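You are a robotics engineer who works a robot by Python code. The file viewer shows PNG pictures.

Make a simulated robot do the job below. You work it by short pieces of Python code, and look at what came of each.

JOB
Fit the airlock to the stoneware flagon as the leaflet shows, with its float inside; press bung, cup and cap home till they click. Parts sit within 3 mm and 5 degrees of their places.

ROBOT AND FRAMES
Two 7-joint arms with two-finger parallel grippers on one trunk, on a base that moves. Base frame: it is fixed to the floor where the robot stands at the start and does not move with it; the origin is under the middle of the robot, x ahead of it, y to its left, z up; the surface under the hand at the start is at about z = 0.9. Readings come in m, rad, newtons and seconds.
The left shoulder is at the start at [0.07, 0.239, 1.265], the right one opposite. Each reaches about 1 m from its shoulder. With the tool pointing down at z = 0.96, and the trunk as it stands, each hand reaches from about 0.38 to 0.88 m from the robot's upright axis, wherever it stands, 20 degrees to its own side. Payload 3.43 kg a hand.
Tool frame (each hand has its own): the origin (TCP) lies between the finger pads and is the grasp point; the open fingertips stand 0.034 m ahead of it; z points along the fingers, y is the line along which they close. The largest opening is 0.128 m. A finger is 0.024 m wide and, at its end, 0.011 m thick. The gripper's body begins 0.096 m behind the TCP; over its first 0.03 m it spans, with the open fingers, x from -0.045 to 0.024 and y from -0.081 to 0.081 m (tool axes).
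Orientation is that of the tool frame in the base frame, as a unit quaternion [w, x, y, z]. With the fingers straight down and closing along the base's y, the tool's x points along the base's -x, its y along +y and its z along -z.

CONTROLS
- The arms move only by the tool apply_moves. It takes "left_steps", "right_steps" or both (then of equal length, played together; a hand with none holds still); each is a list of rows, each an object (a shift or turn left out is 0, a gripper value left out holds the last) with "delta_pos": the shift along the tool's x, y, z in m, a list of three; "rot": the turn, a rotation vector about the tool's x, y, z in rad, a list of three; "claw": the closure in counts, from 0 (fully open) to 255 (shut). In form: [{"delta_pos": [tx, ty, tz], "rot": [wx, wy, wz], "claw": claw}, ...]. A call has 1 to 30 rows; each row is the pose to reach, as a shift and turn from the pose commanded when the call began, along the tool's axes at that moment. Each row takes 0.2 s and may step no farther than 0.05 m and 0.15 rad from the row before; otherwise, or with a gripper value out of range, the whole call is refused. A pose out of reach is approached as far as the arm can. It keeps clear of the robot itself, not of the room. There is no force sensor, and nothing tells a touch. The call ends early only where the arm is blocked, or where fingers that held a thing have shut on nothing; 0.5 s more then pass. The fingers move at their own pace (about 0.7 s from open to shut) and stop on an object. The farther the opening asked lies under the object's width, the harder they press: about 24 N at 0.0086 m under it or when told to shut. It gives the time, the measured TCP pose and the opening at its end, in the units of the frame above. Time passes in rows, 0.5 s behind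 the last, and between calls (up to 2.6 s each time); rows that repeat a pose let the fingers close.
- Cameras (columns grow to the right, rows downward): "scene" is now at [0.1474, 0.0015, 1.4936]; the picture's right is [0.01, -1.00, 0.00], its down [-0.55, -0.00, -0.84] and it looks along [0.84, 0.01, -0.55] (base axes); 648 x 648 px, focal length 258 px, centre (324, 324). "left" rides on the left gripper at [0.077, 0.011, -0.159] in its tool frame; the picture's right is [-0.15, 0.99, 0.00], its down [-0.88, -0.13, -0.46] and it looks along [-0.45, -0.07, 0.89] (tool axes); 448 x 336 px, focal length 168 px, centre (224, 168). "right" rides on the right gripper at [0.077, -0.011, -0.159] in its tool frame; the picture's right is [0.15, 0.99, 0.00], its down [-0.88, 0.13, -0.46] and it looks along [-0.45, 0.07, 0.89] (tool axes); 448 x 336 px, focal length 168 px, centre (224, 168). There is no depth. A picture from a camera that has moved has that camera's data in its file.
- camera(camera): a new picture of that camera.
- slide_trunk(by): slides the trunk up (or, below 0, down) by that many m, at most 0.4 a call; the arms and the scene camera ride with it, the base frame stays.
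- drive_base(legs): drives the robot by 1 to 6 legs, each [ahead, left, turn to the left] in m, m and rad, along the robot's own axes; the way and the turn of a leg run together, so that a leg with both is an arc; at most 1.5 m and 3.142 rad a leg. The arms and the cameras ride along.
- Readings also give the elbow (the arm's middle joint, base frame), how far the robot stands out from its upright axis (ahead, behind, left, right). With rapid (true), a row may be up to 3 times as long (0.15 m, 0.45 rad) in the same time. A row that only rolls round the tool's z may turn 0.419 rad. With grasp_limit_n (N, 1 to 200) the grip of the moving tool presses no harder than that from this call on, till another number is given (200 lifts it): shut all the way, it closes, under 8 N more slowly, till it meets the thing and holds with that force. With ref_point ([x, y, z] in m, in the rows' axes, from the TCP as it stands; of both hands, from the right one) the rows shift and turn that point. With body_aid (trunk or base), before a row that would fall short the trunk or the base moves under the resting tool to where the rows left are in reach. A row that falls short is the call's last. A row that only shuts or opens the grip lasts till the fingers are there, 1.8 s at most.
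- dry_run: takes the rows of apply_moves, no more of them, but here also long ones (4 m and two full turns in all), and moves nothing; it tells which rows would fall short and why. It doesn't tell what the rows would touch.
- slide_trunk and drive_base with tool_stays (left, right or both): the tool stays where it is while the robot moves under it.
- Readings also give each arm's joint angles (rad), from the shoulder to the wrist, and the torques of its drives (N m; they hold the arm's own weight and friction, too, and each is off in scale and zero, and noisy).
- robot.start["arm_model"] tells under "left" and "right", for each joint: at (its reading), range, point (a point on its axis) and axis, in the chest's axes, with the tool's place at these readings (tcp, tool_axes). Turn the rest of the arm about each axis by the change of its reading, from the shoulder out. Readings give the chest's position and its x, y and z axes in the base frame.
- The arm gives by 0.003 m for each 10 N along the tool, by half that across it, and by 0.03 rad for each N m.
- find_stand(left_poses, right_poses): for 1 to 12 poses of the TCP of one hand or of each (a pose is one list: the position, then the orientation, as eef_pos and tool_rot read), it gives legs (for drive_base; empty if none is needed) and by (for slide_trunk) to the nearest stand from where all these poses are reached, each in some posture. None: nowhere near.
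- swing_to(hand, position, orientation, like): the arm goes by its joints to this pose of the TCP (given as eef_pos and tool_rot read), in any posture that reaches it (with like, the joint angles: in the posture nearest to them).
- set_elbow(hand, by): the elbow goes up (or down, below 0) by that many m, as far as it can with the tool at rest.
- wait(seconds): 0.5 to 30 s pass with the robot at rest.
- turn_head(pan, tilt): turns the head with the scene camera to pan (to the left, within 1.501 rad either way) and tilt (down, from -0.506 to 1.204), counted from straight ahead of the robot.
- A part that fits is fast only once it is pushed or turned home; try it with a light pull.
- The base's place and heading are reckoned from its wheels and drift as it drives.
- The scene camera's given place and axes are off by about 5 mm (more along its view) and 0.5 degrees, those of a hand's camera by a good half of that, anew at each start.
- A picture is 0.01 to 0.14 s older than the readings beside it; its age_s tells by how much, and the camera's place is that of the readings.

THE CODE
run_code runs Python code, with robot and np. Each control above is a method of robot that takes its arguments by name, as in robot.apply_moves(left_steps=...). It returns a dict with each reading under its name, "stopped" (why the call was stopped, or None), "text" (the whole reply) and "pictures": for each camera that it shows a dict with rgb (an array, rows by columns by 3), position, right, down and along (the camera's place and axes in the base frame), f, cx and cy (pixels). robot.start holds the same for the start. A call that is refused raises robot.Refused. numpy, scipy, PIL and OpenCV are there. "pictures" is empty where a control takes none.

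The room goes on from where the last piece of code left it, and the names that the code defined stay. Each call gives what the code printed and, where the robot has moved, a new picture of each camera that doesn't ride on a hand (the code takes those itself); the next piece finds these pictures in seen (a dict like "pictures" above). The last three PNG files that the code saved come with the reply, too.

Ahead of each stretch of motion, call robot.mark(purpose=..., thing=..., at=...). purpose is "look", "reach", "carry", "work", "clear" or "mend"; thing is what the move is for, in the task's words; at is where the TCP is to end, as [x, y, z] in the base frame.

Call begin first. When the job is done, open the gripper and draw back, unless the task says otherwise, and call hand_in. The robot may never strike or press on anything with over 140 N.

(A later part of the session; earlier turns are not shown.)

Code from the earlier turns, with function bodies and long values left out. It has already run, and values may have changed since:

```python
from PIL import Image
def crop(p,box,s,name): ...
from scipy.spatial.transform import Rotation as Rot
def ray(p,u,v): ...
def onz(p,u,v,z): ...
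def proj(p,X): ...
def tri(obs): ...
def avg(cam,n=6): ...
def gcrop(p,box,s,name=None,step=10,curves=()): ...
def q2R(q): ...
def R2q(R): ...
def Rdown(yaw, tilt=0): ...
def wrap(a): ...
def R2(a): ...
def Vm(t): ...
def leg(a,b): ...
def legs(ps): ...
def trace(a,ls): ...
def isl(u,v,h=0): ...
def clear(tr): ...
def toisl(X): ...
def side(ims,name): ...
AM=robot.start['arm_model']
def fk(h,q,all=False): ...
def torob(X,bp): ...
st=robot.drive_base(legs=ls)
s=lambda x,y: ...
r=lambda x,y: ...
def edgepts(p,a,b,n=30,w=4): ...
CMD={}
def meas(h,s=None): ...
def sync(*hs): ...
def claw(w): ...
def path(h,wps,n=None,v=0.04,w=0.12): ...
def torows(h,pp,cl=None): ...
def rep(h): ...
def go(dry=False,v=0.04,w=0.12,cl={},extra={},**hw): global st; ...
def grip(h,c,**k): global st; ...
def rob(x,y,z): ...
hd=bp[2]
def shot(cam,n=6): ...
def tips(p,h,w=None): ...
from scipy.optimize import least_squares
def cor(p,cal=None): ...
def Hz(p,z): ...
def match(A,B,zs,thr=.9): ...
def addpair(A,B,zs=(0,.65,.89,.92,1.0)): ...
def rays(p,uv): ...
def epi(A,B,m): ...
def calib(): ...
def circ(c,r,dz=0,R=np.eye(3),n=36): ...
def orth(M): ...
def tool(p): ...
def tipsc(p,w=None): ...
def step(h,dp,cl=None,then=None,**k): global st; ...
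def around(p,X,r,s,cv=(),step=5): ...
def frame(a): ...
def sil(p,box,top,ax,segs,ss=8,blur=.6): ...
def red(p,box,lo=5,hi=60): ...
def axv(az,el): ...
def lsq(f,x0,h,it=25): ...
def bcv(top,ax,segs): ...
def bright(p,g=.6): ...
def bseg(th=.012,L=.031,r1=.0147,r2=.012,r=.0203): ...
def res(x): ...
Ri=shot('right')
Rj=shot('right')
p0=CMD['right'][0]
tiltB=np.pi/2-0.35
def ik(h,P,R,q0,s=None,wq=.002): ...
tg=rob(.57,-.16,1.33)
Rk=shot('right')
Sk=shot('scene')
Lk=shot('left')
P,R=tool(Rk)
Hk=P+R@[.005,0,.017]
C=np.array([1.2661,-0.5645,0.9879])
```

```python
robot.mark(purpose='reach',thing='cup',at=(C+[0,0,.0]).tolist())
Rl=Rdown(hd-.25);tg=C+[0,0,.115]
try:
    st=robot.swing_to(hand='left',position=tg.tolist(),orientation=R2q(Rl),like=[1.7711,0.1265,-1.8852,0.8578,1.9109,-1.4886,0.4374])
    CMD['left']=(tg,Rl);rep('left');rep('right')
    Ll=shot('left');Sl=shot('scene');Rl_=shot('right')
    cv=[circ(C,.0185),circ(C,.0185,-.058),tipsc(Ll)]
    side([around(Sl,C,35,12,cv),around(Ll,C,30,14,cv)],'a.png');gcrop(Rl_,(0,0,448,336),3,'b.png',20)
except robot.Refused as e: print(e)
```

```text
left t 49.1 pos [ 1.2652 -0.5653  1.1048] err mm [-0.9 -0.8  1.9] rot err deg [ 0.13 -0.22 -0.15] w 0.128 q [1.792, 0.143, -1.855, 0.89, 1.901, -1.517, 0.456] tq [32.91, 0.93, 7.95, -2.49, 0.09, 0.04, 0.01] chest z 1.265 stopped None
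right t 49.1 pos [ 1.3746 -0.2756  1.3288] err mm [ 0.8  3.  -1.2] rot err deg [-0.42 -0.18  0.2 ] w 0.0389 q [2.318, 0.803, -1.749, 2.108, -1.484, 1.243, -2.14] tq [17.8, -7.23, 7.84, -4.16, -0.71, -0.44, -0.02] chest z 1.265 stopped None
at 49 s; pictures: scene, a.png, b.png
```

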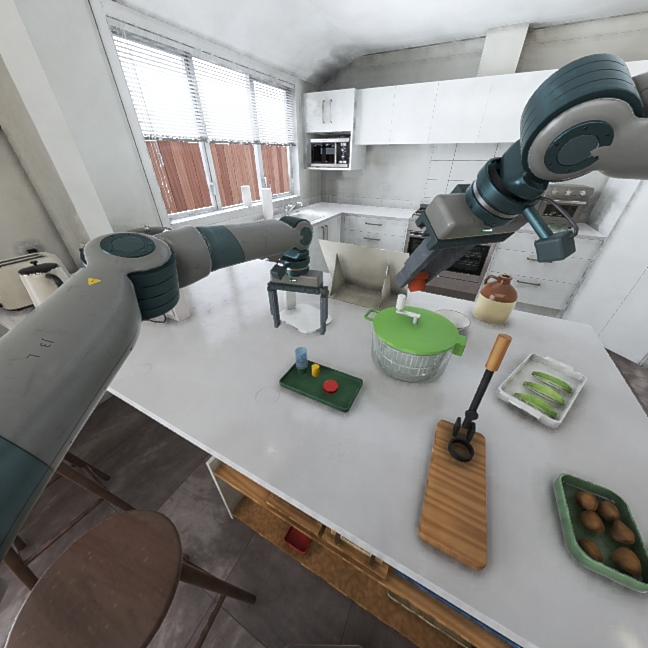

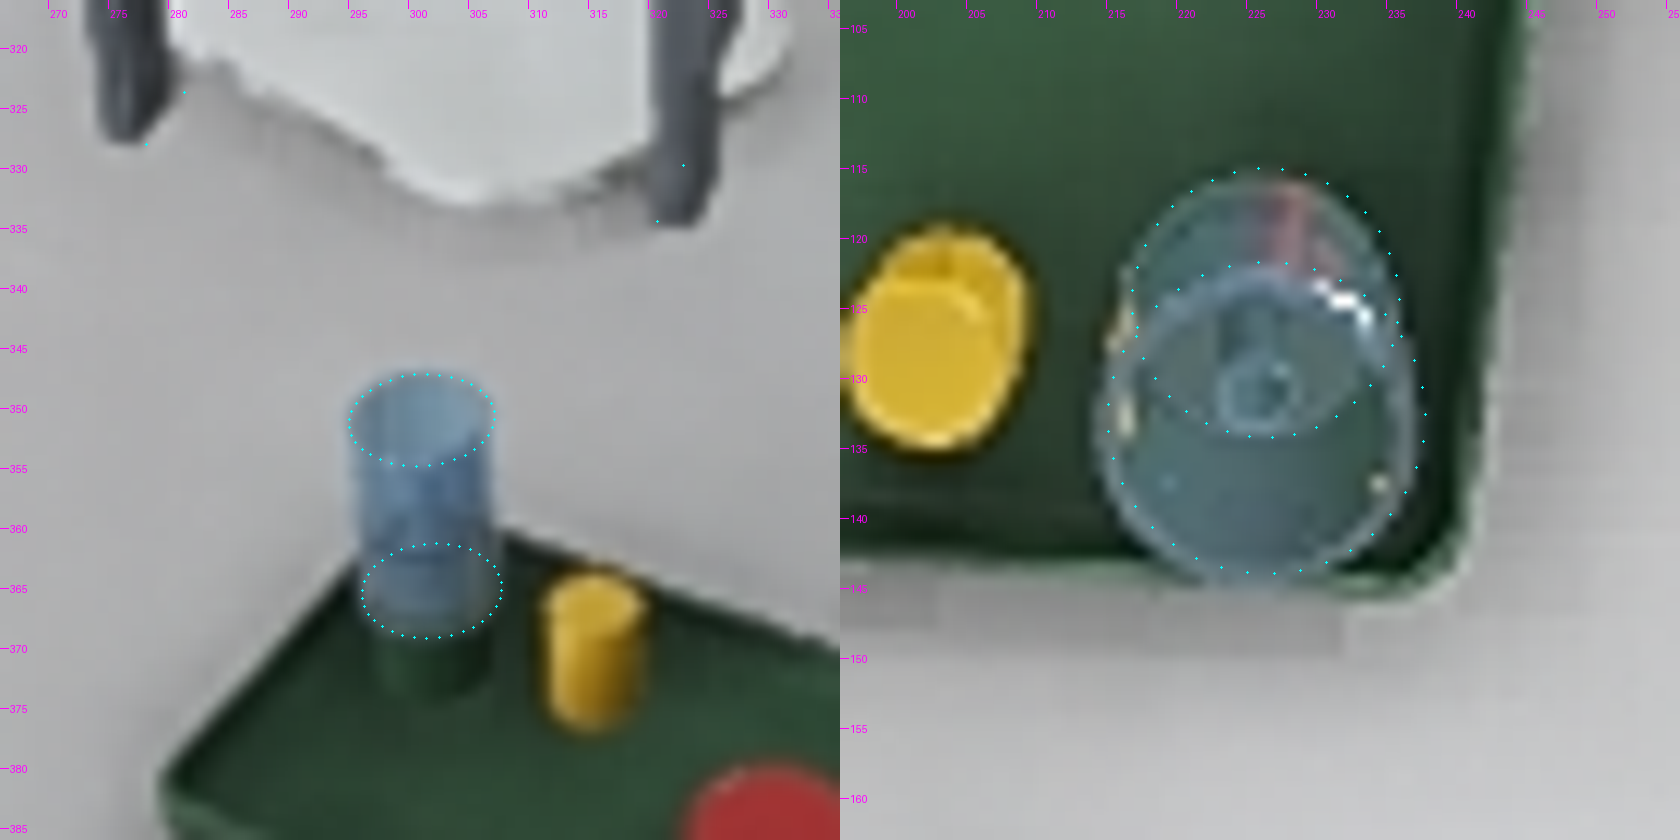

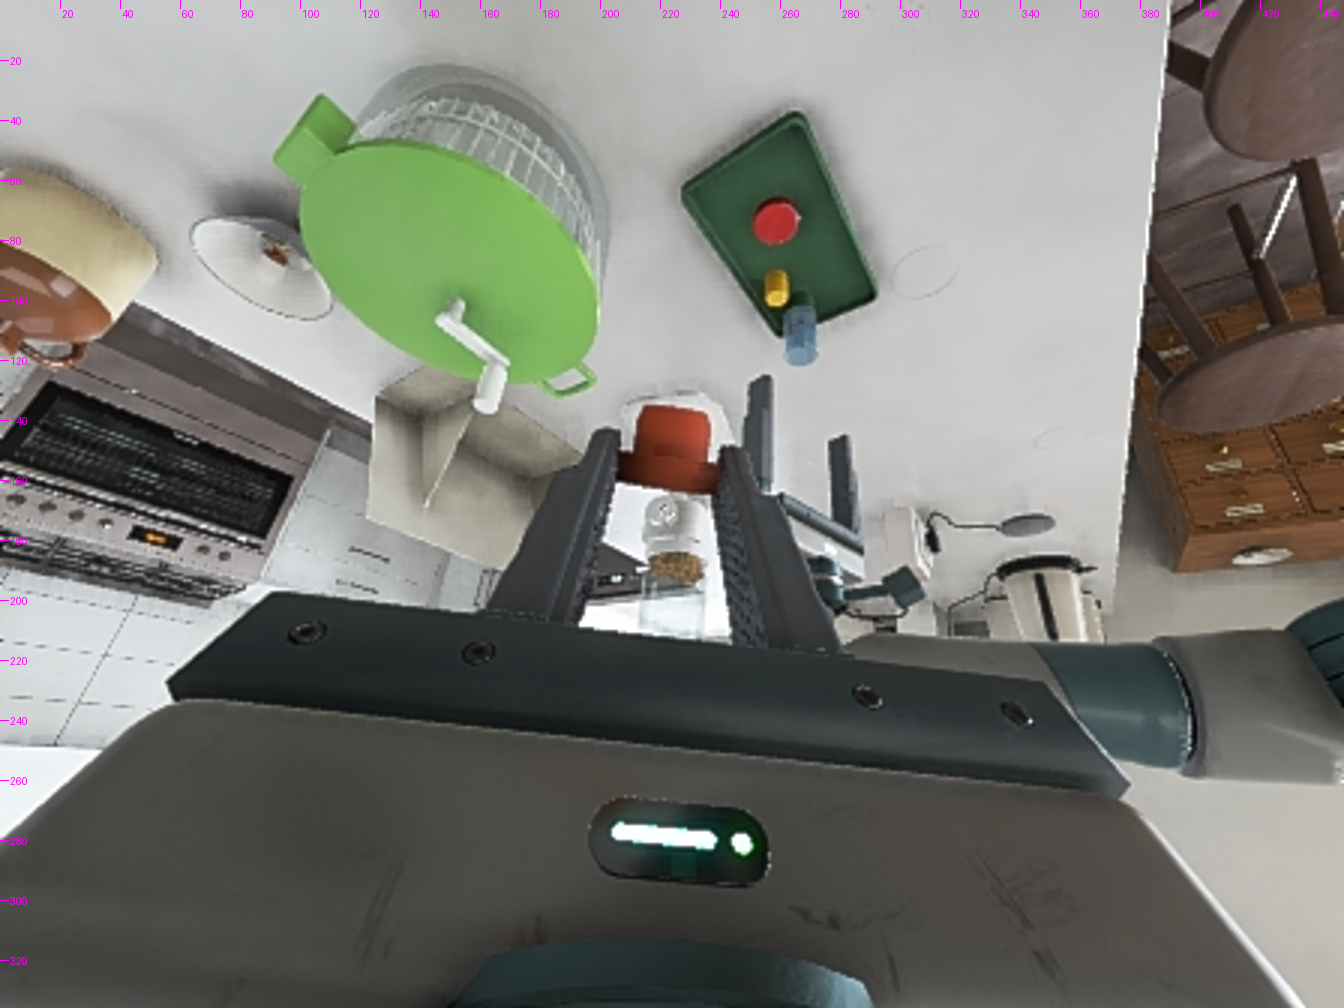

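```python
c_=proj(cor(Ll),C).round();uv=(c_[0]-30+(1256-840)/14,c_[1]-30+427/14)
Cn=onz(cor(Ll),*uv,.988);P,R=tool(Ll);print(Cn,P,R.T@(Cn-P))
off=(P+meas('left')[0])/2-CMD['left'][0];print(off)
CMD['left']=(CMD['left'][0]+off*.7,CMD['left'][1])
C=(Cn*.6+C*.4);tg=np.r_[C[:2],.980]
go(left=[(tg,None)],v=.028,cl={'left':claw(.06)})
Lm=shot('left');Sm=shot('scene');Rm=shot('right');print(tool(Lm)[0],tg)
cv=[circ(C,.0185),circ(C,.0185,-.058),tipsc(Lm)]
side([around(Sm,C-[0,0,.03],25,12,cv),around(Lm,C-[0,0,.03],35,11,cv),around(Rm,C-[0,0,.03],20,12,cv)],'a.png')
```

```text
[ 1.2657 -0.5633  0.988 ] [ 1.2659 -0.5628  1.1036] [-0.0005  0.0009  0.1156]
[-0.0006  0.0005  0.0013]
left t 51.1 pos [ 1.2666 -0.5648  0.9799] err mm [ 0.7 -1.  -0.1] rot err deg [ 0.01 -0.11 -0.15] w 0.0598 q [1.632, 0.145, -1.897, 0.915, 1.815, -1.358, 0.483] tq [33.29, 1.46, 8.06, -1.85, 0.01, 0.11, 0.1] chest z 1.2658 stopped None
[ 1.2678 -0.5644  0.9812] [ 1.2659 -0.5638  0.98  ]
at 51 s; pictures: scene, a.png
```

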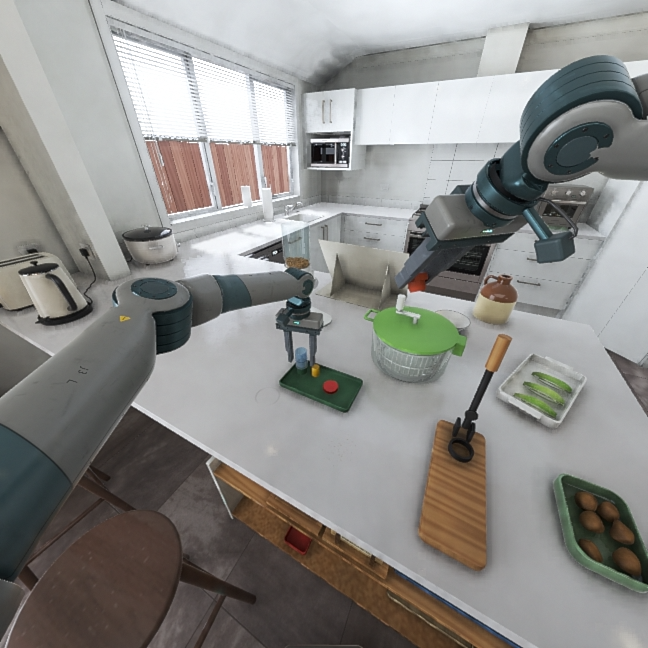

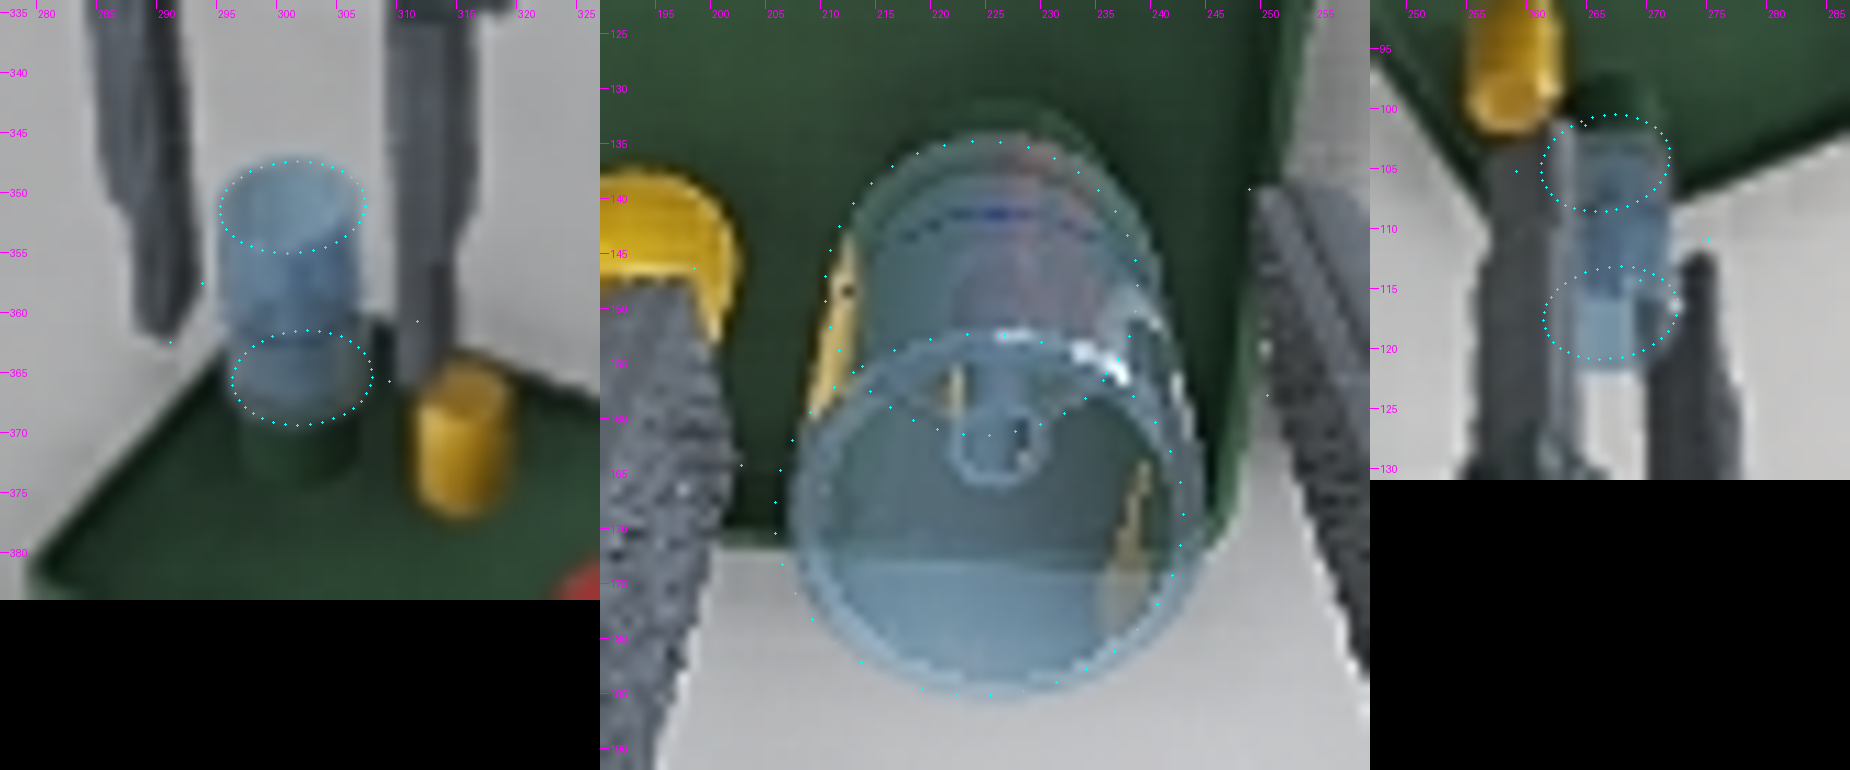

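```python
P,R=tool(Lm);d=R.T@(onz(cor(Lm),226.0,169.4,.9885)-P);print(d)
d=np.clip(d*[1,1,0],-.002,.002)
step('left',R@d,then=255)
Ln=shot('left')
robot.mark(purpose='carry',thing='cup',at=rob(.56,.22,1.36).tolist())
if st['left_gripper_width']>.03:
    step('left',[[0,0,.005],[0,0,.015],[0,0,.03],[0,0,.042],[0,0,.047]])
Lo=shot('left');So=shot('scene');Ro=shot('right')
side([gcrop(Ln,(190,120,260,195),10),gcrop(Lo,(190,120,260,195),10)],'a.png');side([around(So,C-[0,0,.02],30,14),around(Ro,C-[0,0,.02],25,16)],'b.png')
```

```text
[-0.0016  0.0008 -0.0073]
left t 52.1 pos [ 1.2643 -0.5655  0.9797] err mm [-0.1 -0.8 -0.3] rot err deg [ 0.01 -0.23 -0.15] w 0.036 q [1.628, 0.138, -1.895, 0.895, 1.815, -1.363, 0.473] tq [32.97, -0.31, 7.68, -2.52, 0.12, 0.04, -0.11] chest z 1.2658 stopped None
left t 53.5 pos [ 1.265  -0.5652  1.0269] err mm [ 0.6 -0.5 -0.1] rot err deg [ 0.01 -0.23 -0.15] w 0.036 q [1.684, 0.15, -1.857, 0.913, 1.824, -1.429, 0.48] tq [33.37, -0.21, 7.95, -2.78, 0.05, 0.04, -0.01] chest z 1.2658 stopped None
at 53 s; pictures: scene, a.png, b.png
```

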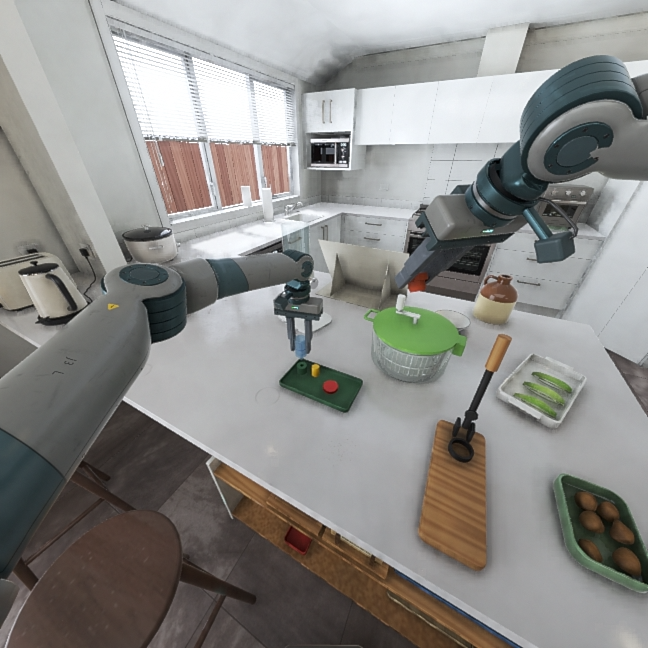

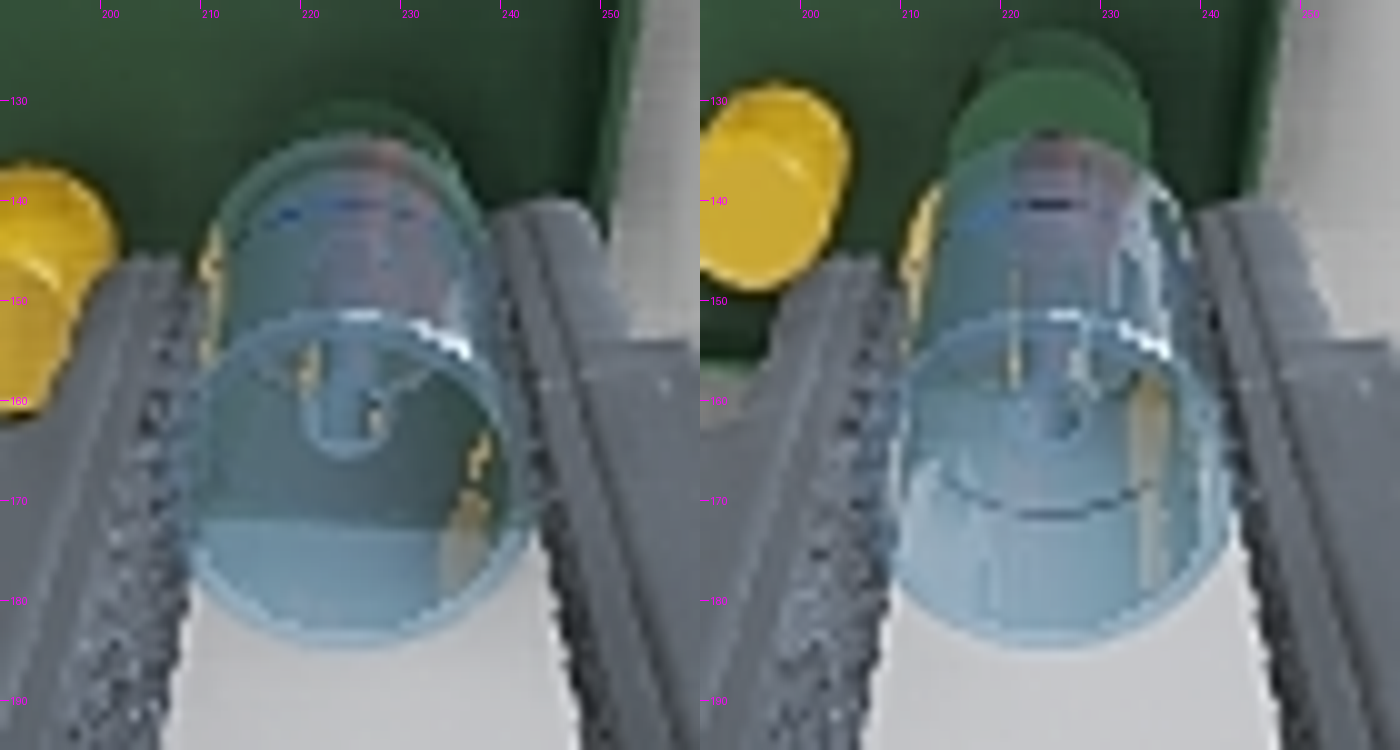

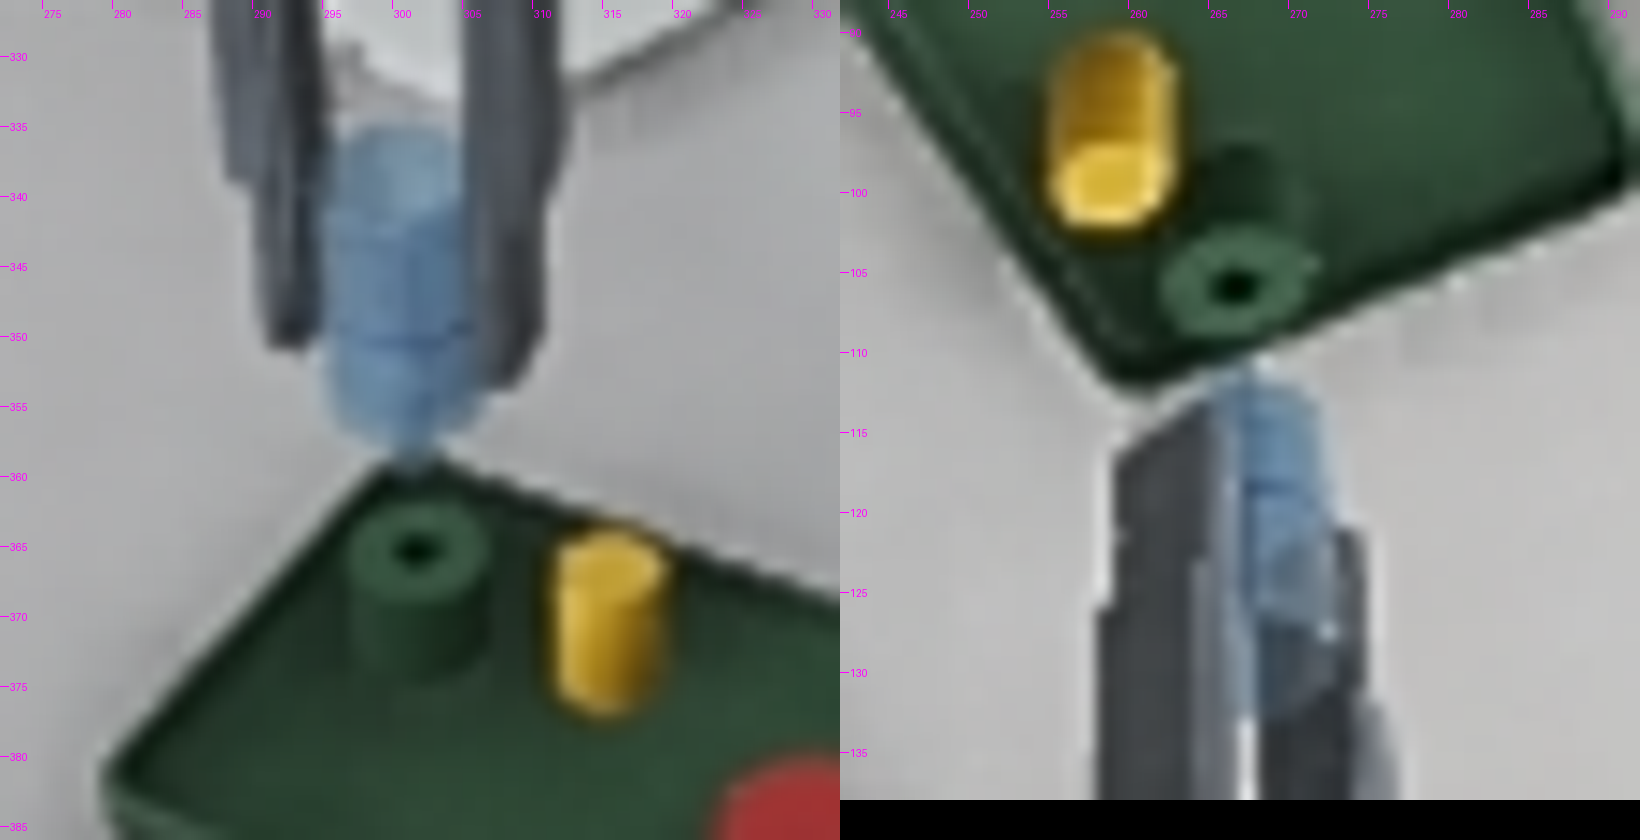

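```python
tg=rob(.58,.21,1.36)
robot.mark(purpose='carry',thing='cup',at=tg.tolist())
go(left=[(rob(.73,.10,1.16),None),(tg,Rdown(hd-.45))],v=.035)
Lp=shot('left');Sp=shot('scene');Rp=shot('right');stT=st
def drive(ps):
    global st
    b0=st['robot x, y, heading'];ls=legs([b0]+ps);print(np.round(ls,3),'min clearance',clear(trace(b0,ls)).min())
    st=robot.drive_base(legs=ls);b1=st['robot x, y, heading'];Rz=Rot.from_euler('z',b1[2]-b0[2]).as_matrix()
    for h in CMD:
        CMD[h]=(Rz@(CMD[h][0]-[b0[0],b0[1],0])+[b1[0],b1[1],0],Rz@CMD[h][1]);rep(h)
    print(b1,toisl(b1),st.get('cut short'))
if st['stopped'] is None:
    robot.mark(purpose='carry',thing='bung and cup',at=[0.65,0.05,1.33])
    drive([isl(1.60,0.08,np.radians(-150)),isl(1.08,0.50,np.radians(-92)),isl(.19,.365,np.radians(-94))])
L3=shot('left');S3=shot('scene');R3=shot('right')
Image.fromarray(np.hstack([L3['rgb'],R3['rgb']])).resize((1792,672),Image.BICUBIC).save('c.png')
M=np.array([.66,.06,1.095]);side([around(p,M,30,10) for p in (S3,L3,R3)],'a.png')
```

```text
left t 57.5 pos [ 1.4887 -0.6302  1.3587] err mm [ 0.1 -1.  -1.3] rot err deg [ 0.11 -0.01 -0.03] w 0.036 q [2.232, 0.595, -1.705, 1.506, 2.105, -1.836, 0.497] tq [23.91, -4.41, 9.21, -3.94, 0.03, 0.06, 0.03] chest z 1.2649 stopped None
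[[-0.41  -0.477  0.081]
 [-0.096 -0.691  1.012]
 [ 0.181 -0.882 -0.035]] min clearance 0.31839528049935484
left t 68.6 pos [0.8693 0.201  1.3586] err mm [-0.8 -2.1 -1.4] rot err deg [ 0.   -0.26  0.16] w 0.036 q [2.232, 0.593, -1.707, 1.506, 2.103, -1.84, 0.497] tq [23.61, -3.15, 8.54, -4.23, -0.08, -0.11, -0.02] chest z 1.2661 stopped None
right t 68.6 pos [0.506  0.2805 1.3287] err mm [-3.7 -1.8 -1.3] rot err deg [-0.02 -0.51  0.14] w 0.0389 q [2.318, 0.803, -1.749, 2.108, -1.482, 1.243, -2.142] tq [17.94, -8.02, 7.96, -4.04, -0.73, -0.59, -0.03] chest z 1.2661 stopped None
[0.7735, 0.8123, -1.759] [ 0.1707  0.3949 -1.759 ] leg 2
at 69 s; pictures: scene, c.png, a.png
```

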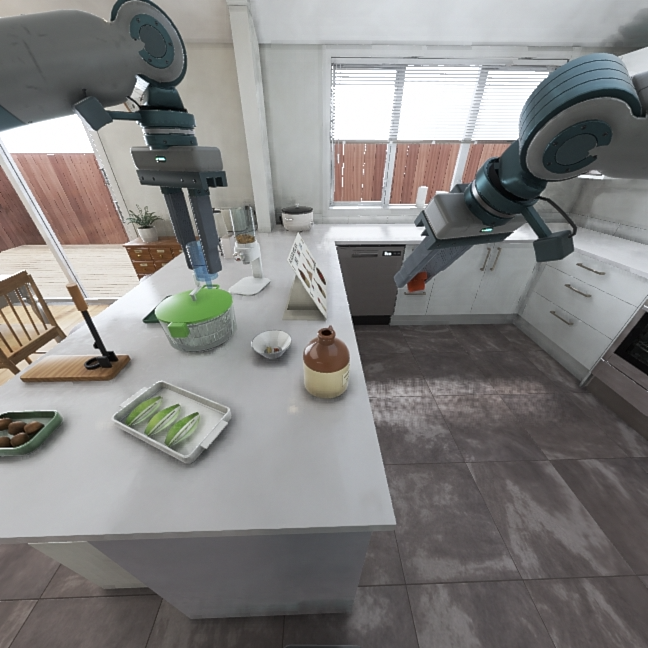

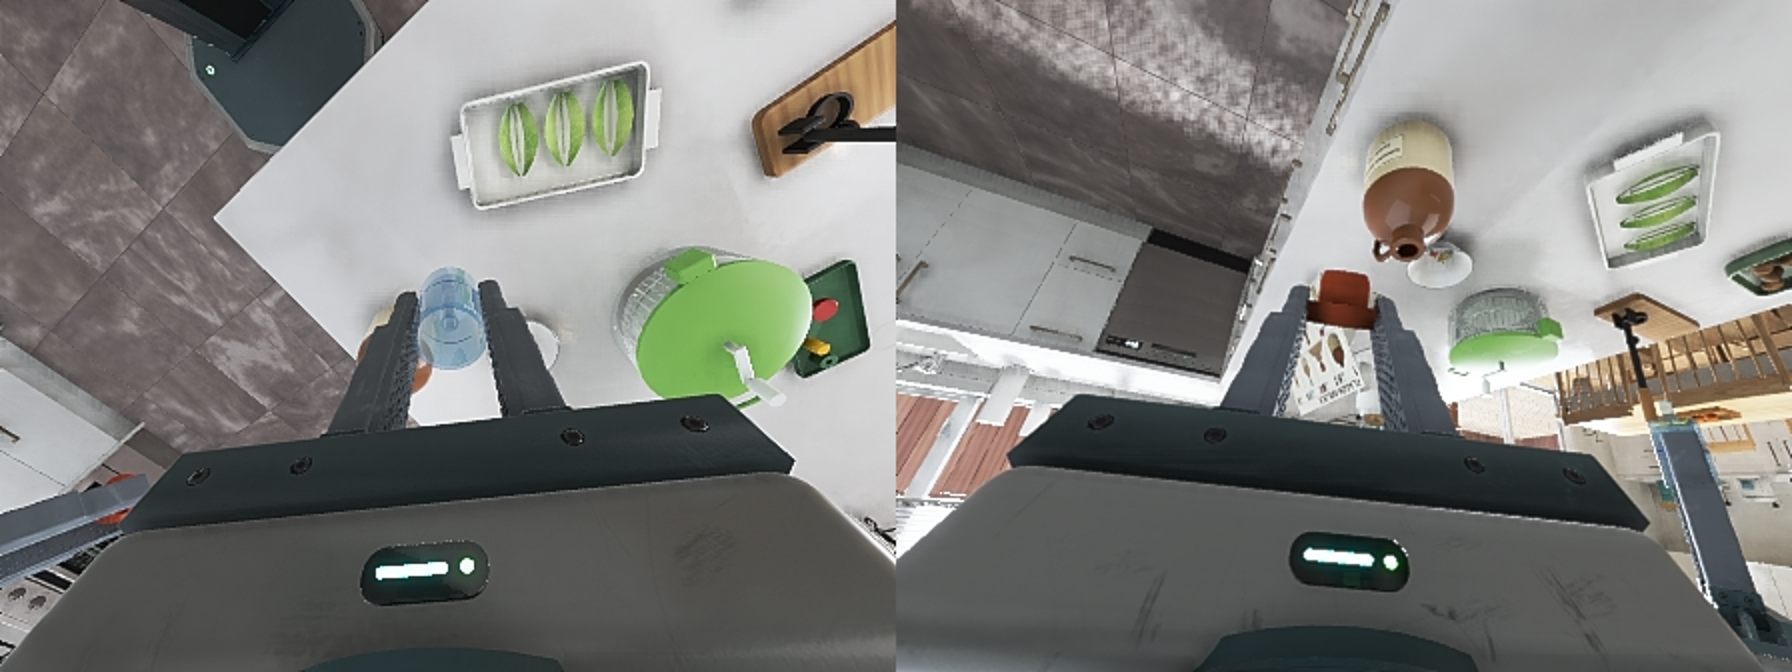

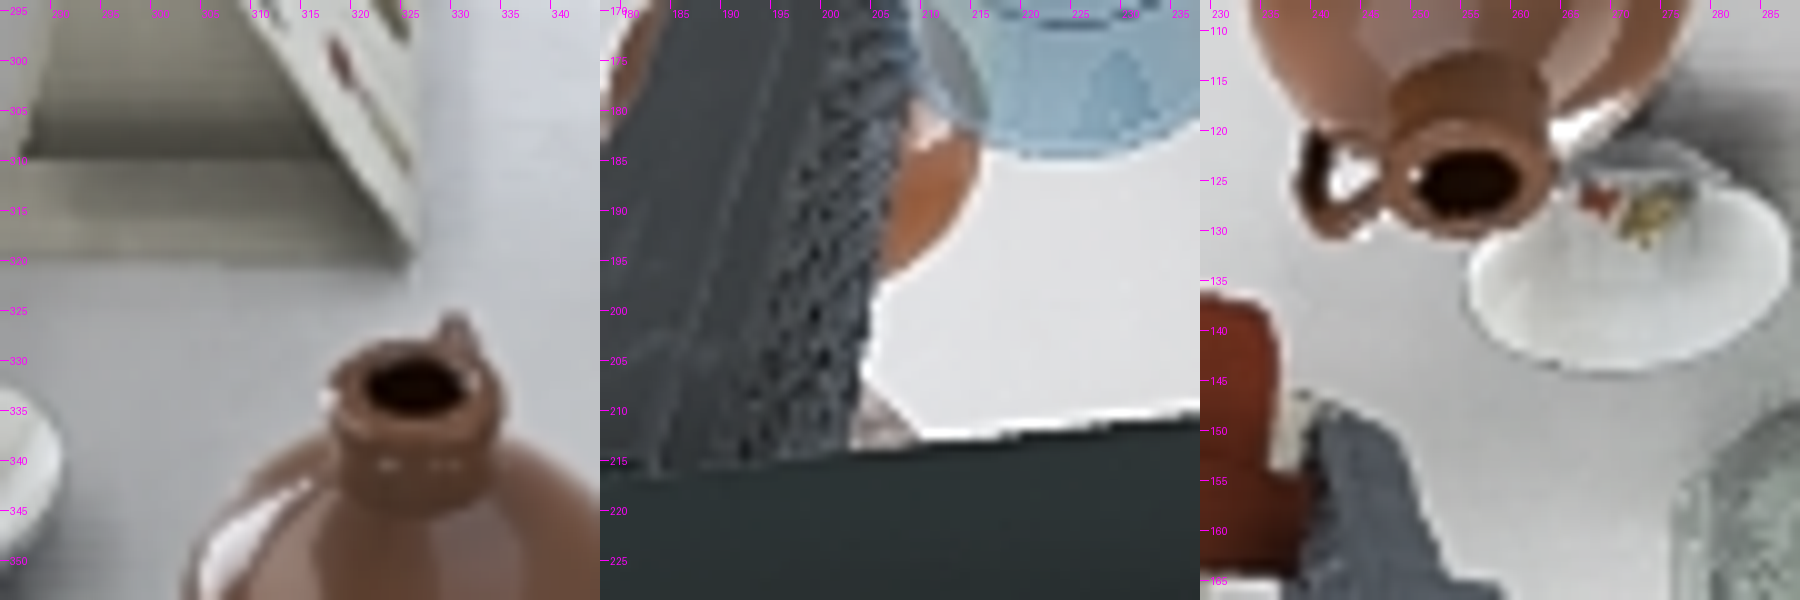

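```python
bp=st['robot x, y, heading'];hd=bp[2]
def pick(p,X,r,s,x,y):
    c=proj(cor(p),X).round();return (cor(p),c[0]-r+x/s,c[1]-r+y/s)
o=[pick(S3,M,30,10,414,387),pick(R3,M,30,10,1468-1200,182)];M,e=tri(o);print(M,e,torob(M,bp))
print('counter edge',torob(onz(cor(S3),324,527,.9),bp),torob(onz(cor(S3),324,614,0),bp))
# bung in the right tool frame: silhouette against the bright background
def toolcam(p,T=None):
    q=dict(cor(p));P,R=T or tool(p);q['position']=R.T@(q['position']-P)
    for k in ('right','down','along'): q[k]=R.T@q[k]
    q.pop('raw');return q
def Tavg(p):
    h=p['cam'];a=tool(p);b=p['T'][h];return (a[0]+b[0])/2,orth(a[1]+b[1])
BS=[[(.0195,0),(.020,-.001),(.020,-.012)],[(.0145,-.012),(.0145,-.022),(.0125,-.030)]]
def chroma(p,box):
    a=p['rgbf'][box[1]:box[3],box[0]:box[2]];return np.clip(((a[...,0]-a[...,1])/(a[...,0]+12)-.08)/.36,0,1)
vs=[(toolcam(Rj),(200,128,246,170)),(toolcam(Rk),(200,128,246,170))]
def bax(e,y): return np.array([-np.cos(e),y,-np.sin(e)])
def res(x): return np.concatenate([(sil(p,b,x[:3],bax(x[3],x[4]),BS)-chroma(p,b)).ravel() for p,b in vs])
xh,c_=lsq(res,[0,0,.015,.35,0],[.0004]*3+[.02,.02]);print(xh,c_)
cv=bcv(xh[:3],bax(*xh[3:]),BS)
def aroundq(q,X,r,s,cv=()):
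    c=proj(q,X).round().astype(int);return gcrop(q,(c[0]-r,c[1]-r,c[0]+r,c[1]+r),s,None,5,cv)
side([aroundq(toolcam(R3),xh[:3]+[.01,0,0],26,14,cv),aroundq(toolcam(S3,Tavg(R3)),xh[:3],22,16,cv)],'a.png')
cv=[circ([0,0,-.008],.0185),circ([0,0,.050],.0185),circ([0,0,.050],.005),circ([0,0,.073],.005)]
side([aroundq(toolcam(Sp,Tavg(Lp)),[0,0,.035],34,11,cv),aroundq(toolcam(Rp,Tavg(Lp)),[0,0,.035],40,9,cv)],'b.png')
side([aroundq(toolcam(S3,Tavg(L3)),[0,0,.035],34,11,cv),aroundq(toolcam(L3),[0,0,.015],32,12,cv)],'c.png')
```

```text
[0.6337 0.0946 1.0846] [array([-0.0142, -0.0364]), array([ 0.001 , -0.0392])] [ 0.7312 -0.0031  1.0846]
counter edge [0.3538 0.0007 0.9   ] [ 0.3801 -0.0002  0.    ]
[-0.0043  0.0005  0.0217  0.3733  0.0086] 42.25302021049846
at 69 s; pictures: a.png, b.png, c.png
```

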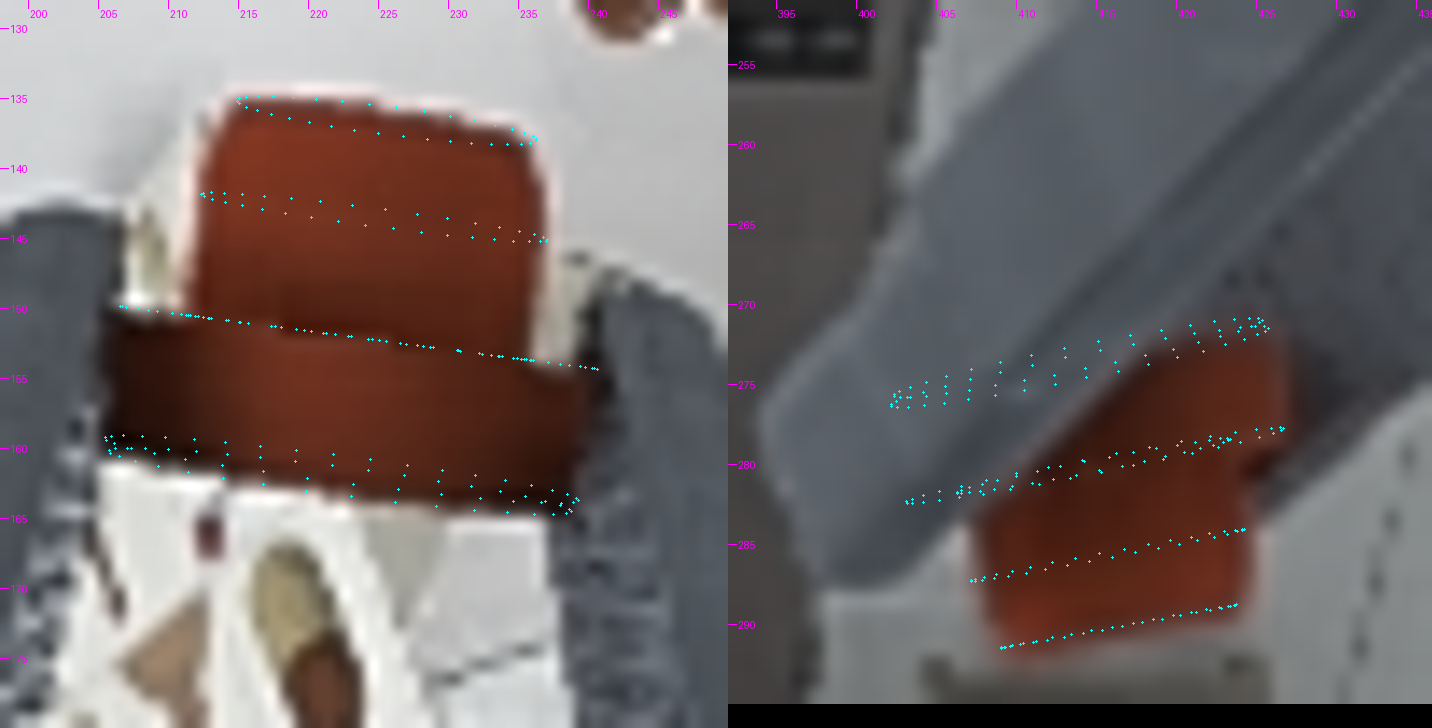

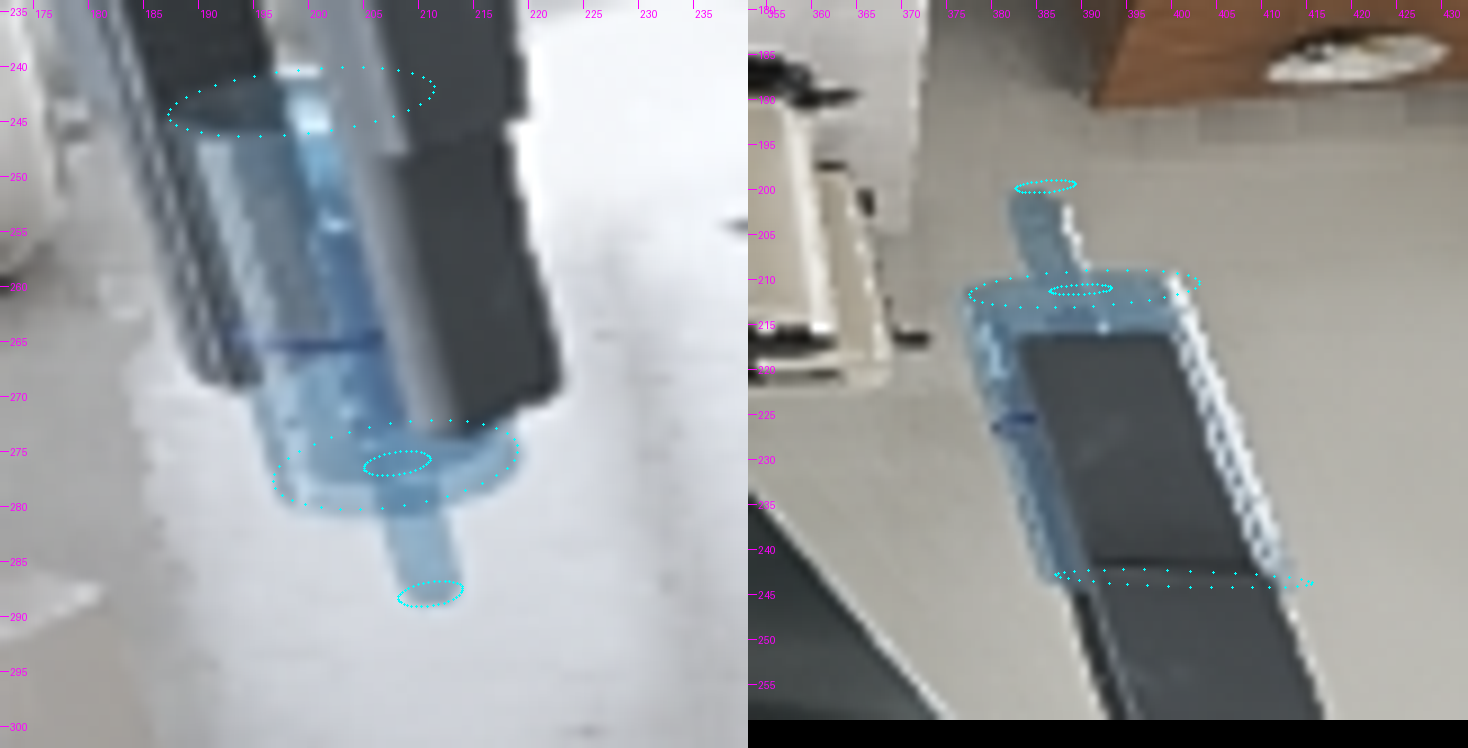

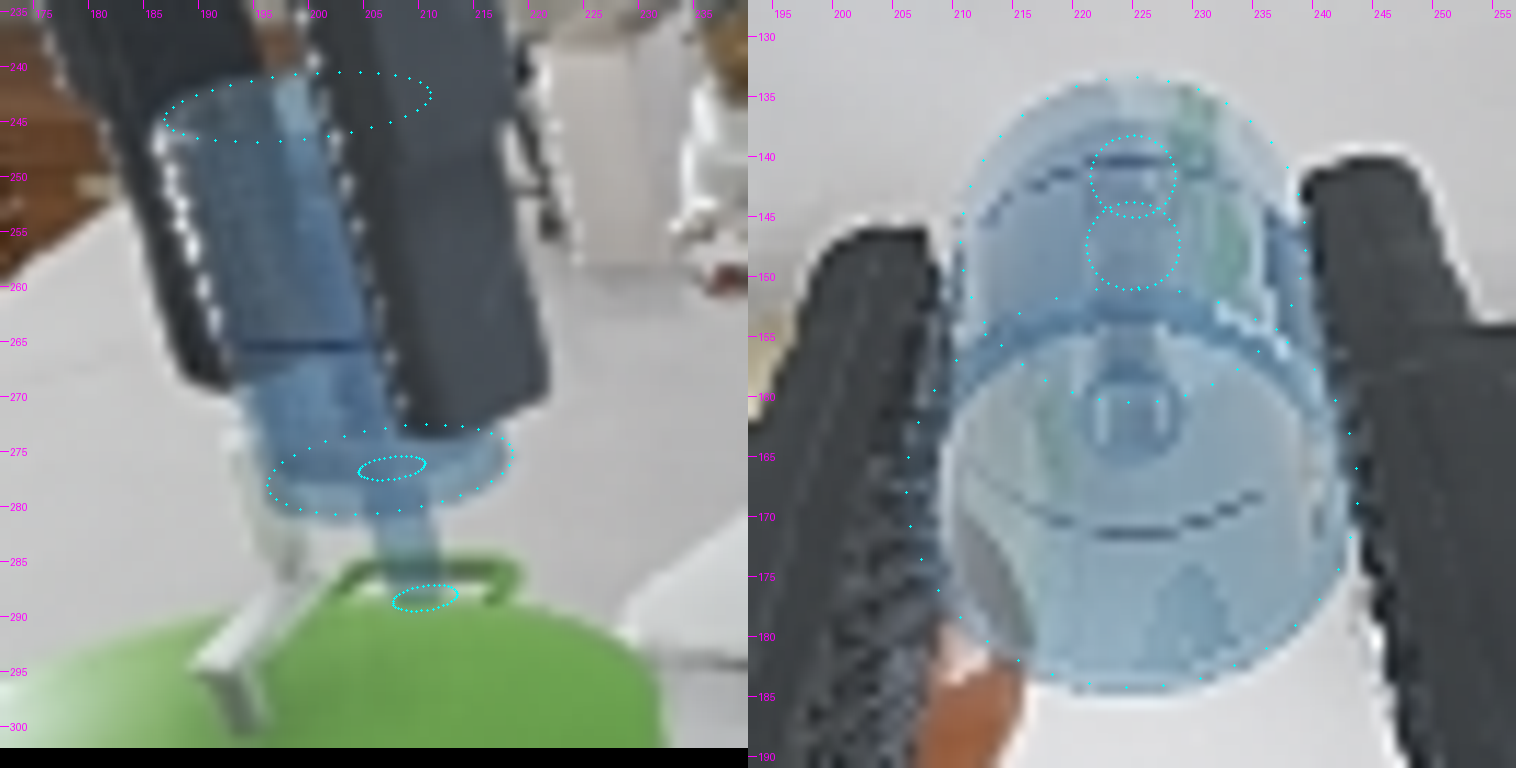

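```python
bt=np.array([-.0040,.0003,.0208]);be=.37;ba=bax(be,0)
RB=Rdown(hd+.85,np.pi/2-be);print(RB@ba)
def tcp_for_bung(top): return np.array(top)-RB@bt
for h in ('left','right'): CMD[h]=(Tavg({'left':L3,'right':R3}[h])[0],orth(Tavg({'left':L3,'right':R3}[h])[1]*2+CMD[h][1]))
tg=tcp_for_bung([M[0],M[1],1.089+.030+.022])
wp=[(tg+[-.02,.03,.08],Rdown(hd+.75,1.08)),(tg,RB)]
r_=robot.dry_run(right_steps=torows('right',path('right',wp+[(tg-[0,0,.04],None)])))['text'];print(r_)
if 'every row' in r_:
    robot.mark(purpose='carry',thing='bung',at=(tg-[0,0,.035]).tolist())
    go(right=wp,v=.035)
    L4=shot('left');S4=shot('scene');R4=shot('right')
    P,R=Tavg(R4);cv=bcv(P+R@bt,R@ba,BS)+[circ(M,.015,.003),circ(M,.024,0)]
    side([around(S4,M+[0,0,.02],25,16,cv),around(R4,M+[0,0,.01],45,10,cv)],'a.png')
```

```text
[ 0. -0.  1.]
every row is in reach
right t 71.4 pos [0.6245 0.1103 1.1455] err mm [ 3.9 -0.6  0.7] rot err deg [-0.29 -0.21  0.06] w 0.0389 q [1.573, 0.691, -1.665, 1.911, -2.489, 0.452, -2.171] tq [24.78, -0.16, 10.94, 1.02, -0.48, -0.83, -0.08] chest z 1.2649 stopped None
at 71 s; pictures: scene, a.png
```

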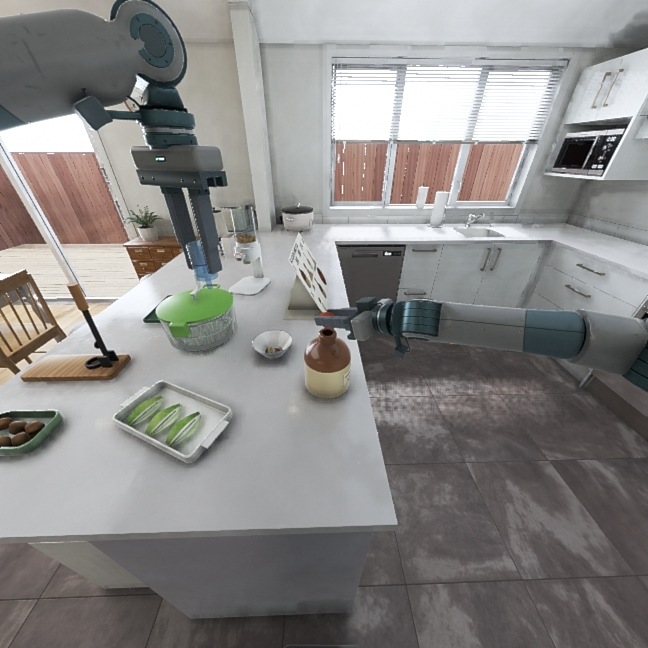

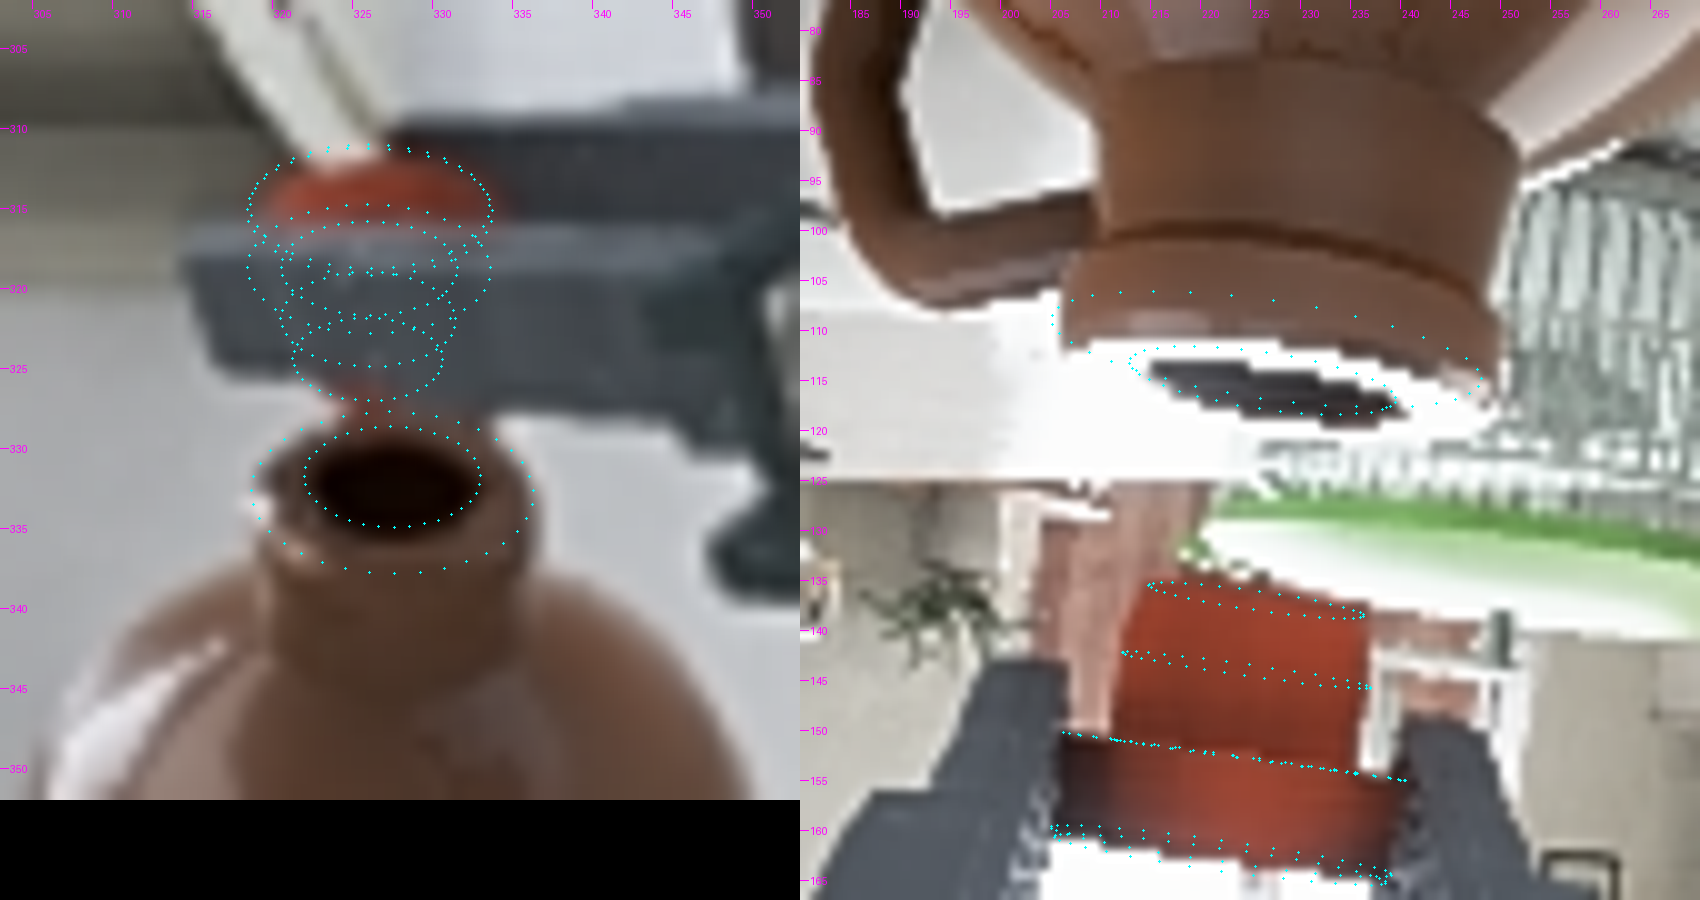

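```python
L5=shot('left');S5=shot('scene');R5=shot('right');print(R5['position']-R4['position'],S5['position']-S4['position'],S4['position']-S3['position'],tool(R5)[0],meas('right')[0],CMD['right'][0])
side([around(S5,M+[0,0,.02],22,20,[tipsc(R5)]),around(R5,M+[0,0,.01],45,10)],'a.png')
side([around(S4,M+[0,0,.02],22,20),around(S3,M+[0,0,.02],22,20)],'b.png')
print(proj(cor(L5),M));gcrop(L5,(120,130,280,240),7,'c.png')
```

```text
[0. 0. 0.] [0. 0. 0.] [ 0.0038 -0.0009 -0.0001] [0.625  0.1099 1.1443] [0.6245 0.1103 1.1455] [0.6206 0.1109 1.1448]
[194.9281 195.877 ]
at 71 s; pictures: a.png, b.png, c.png
```

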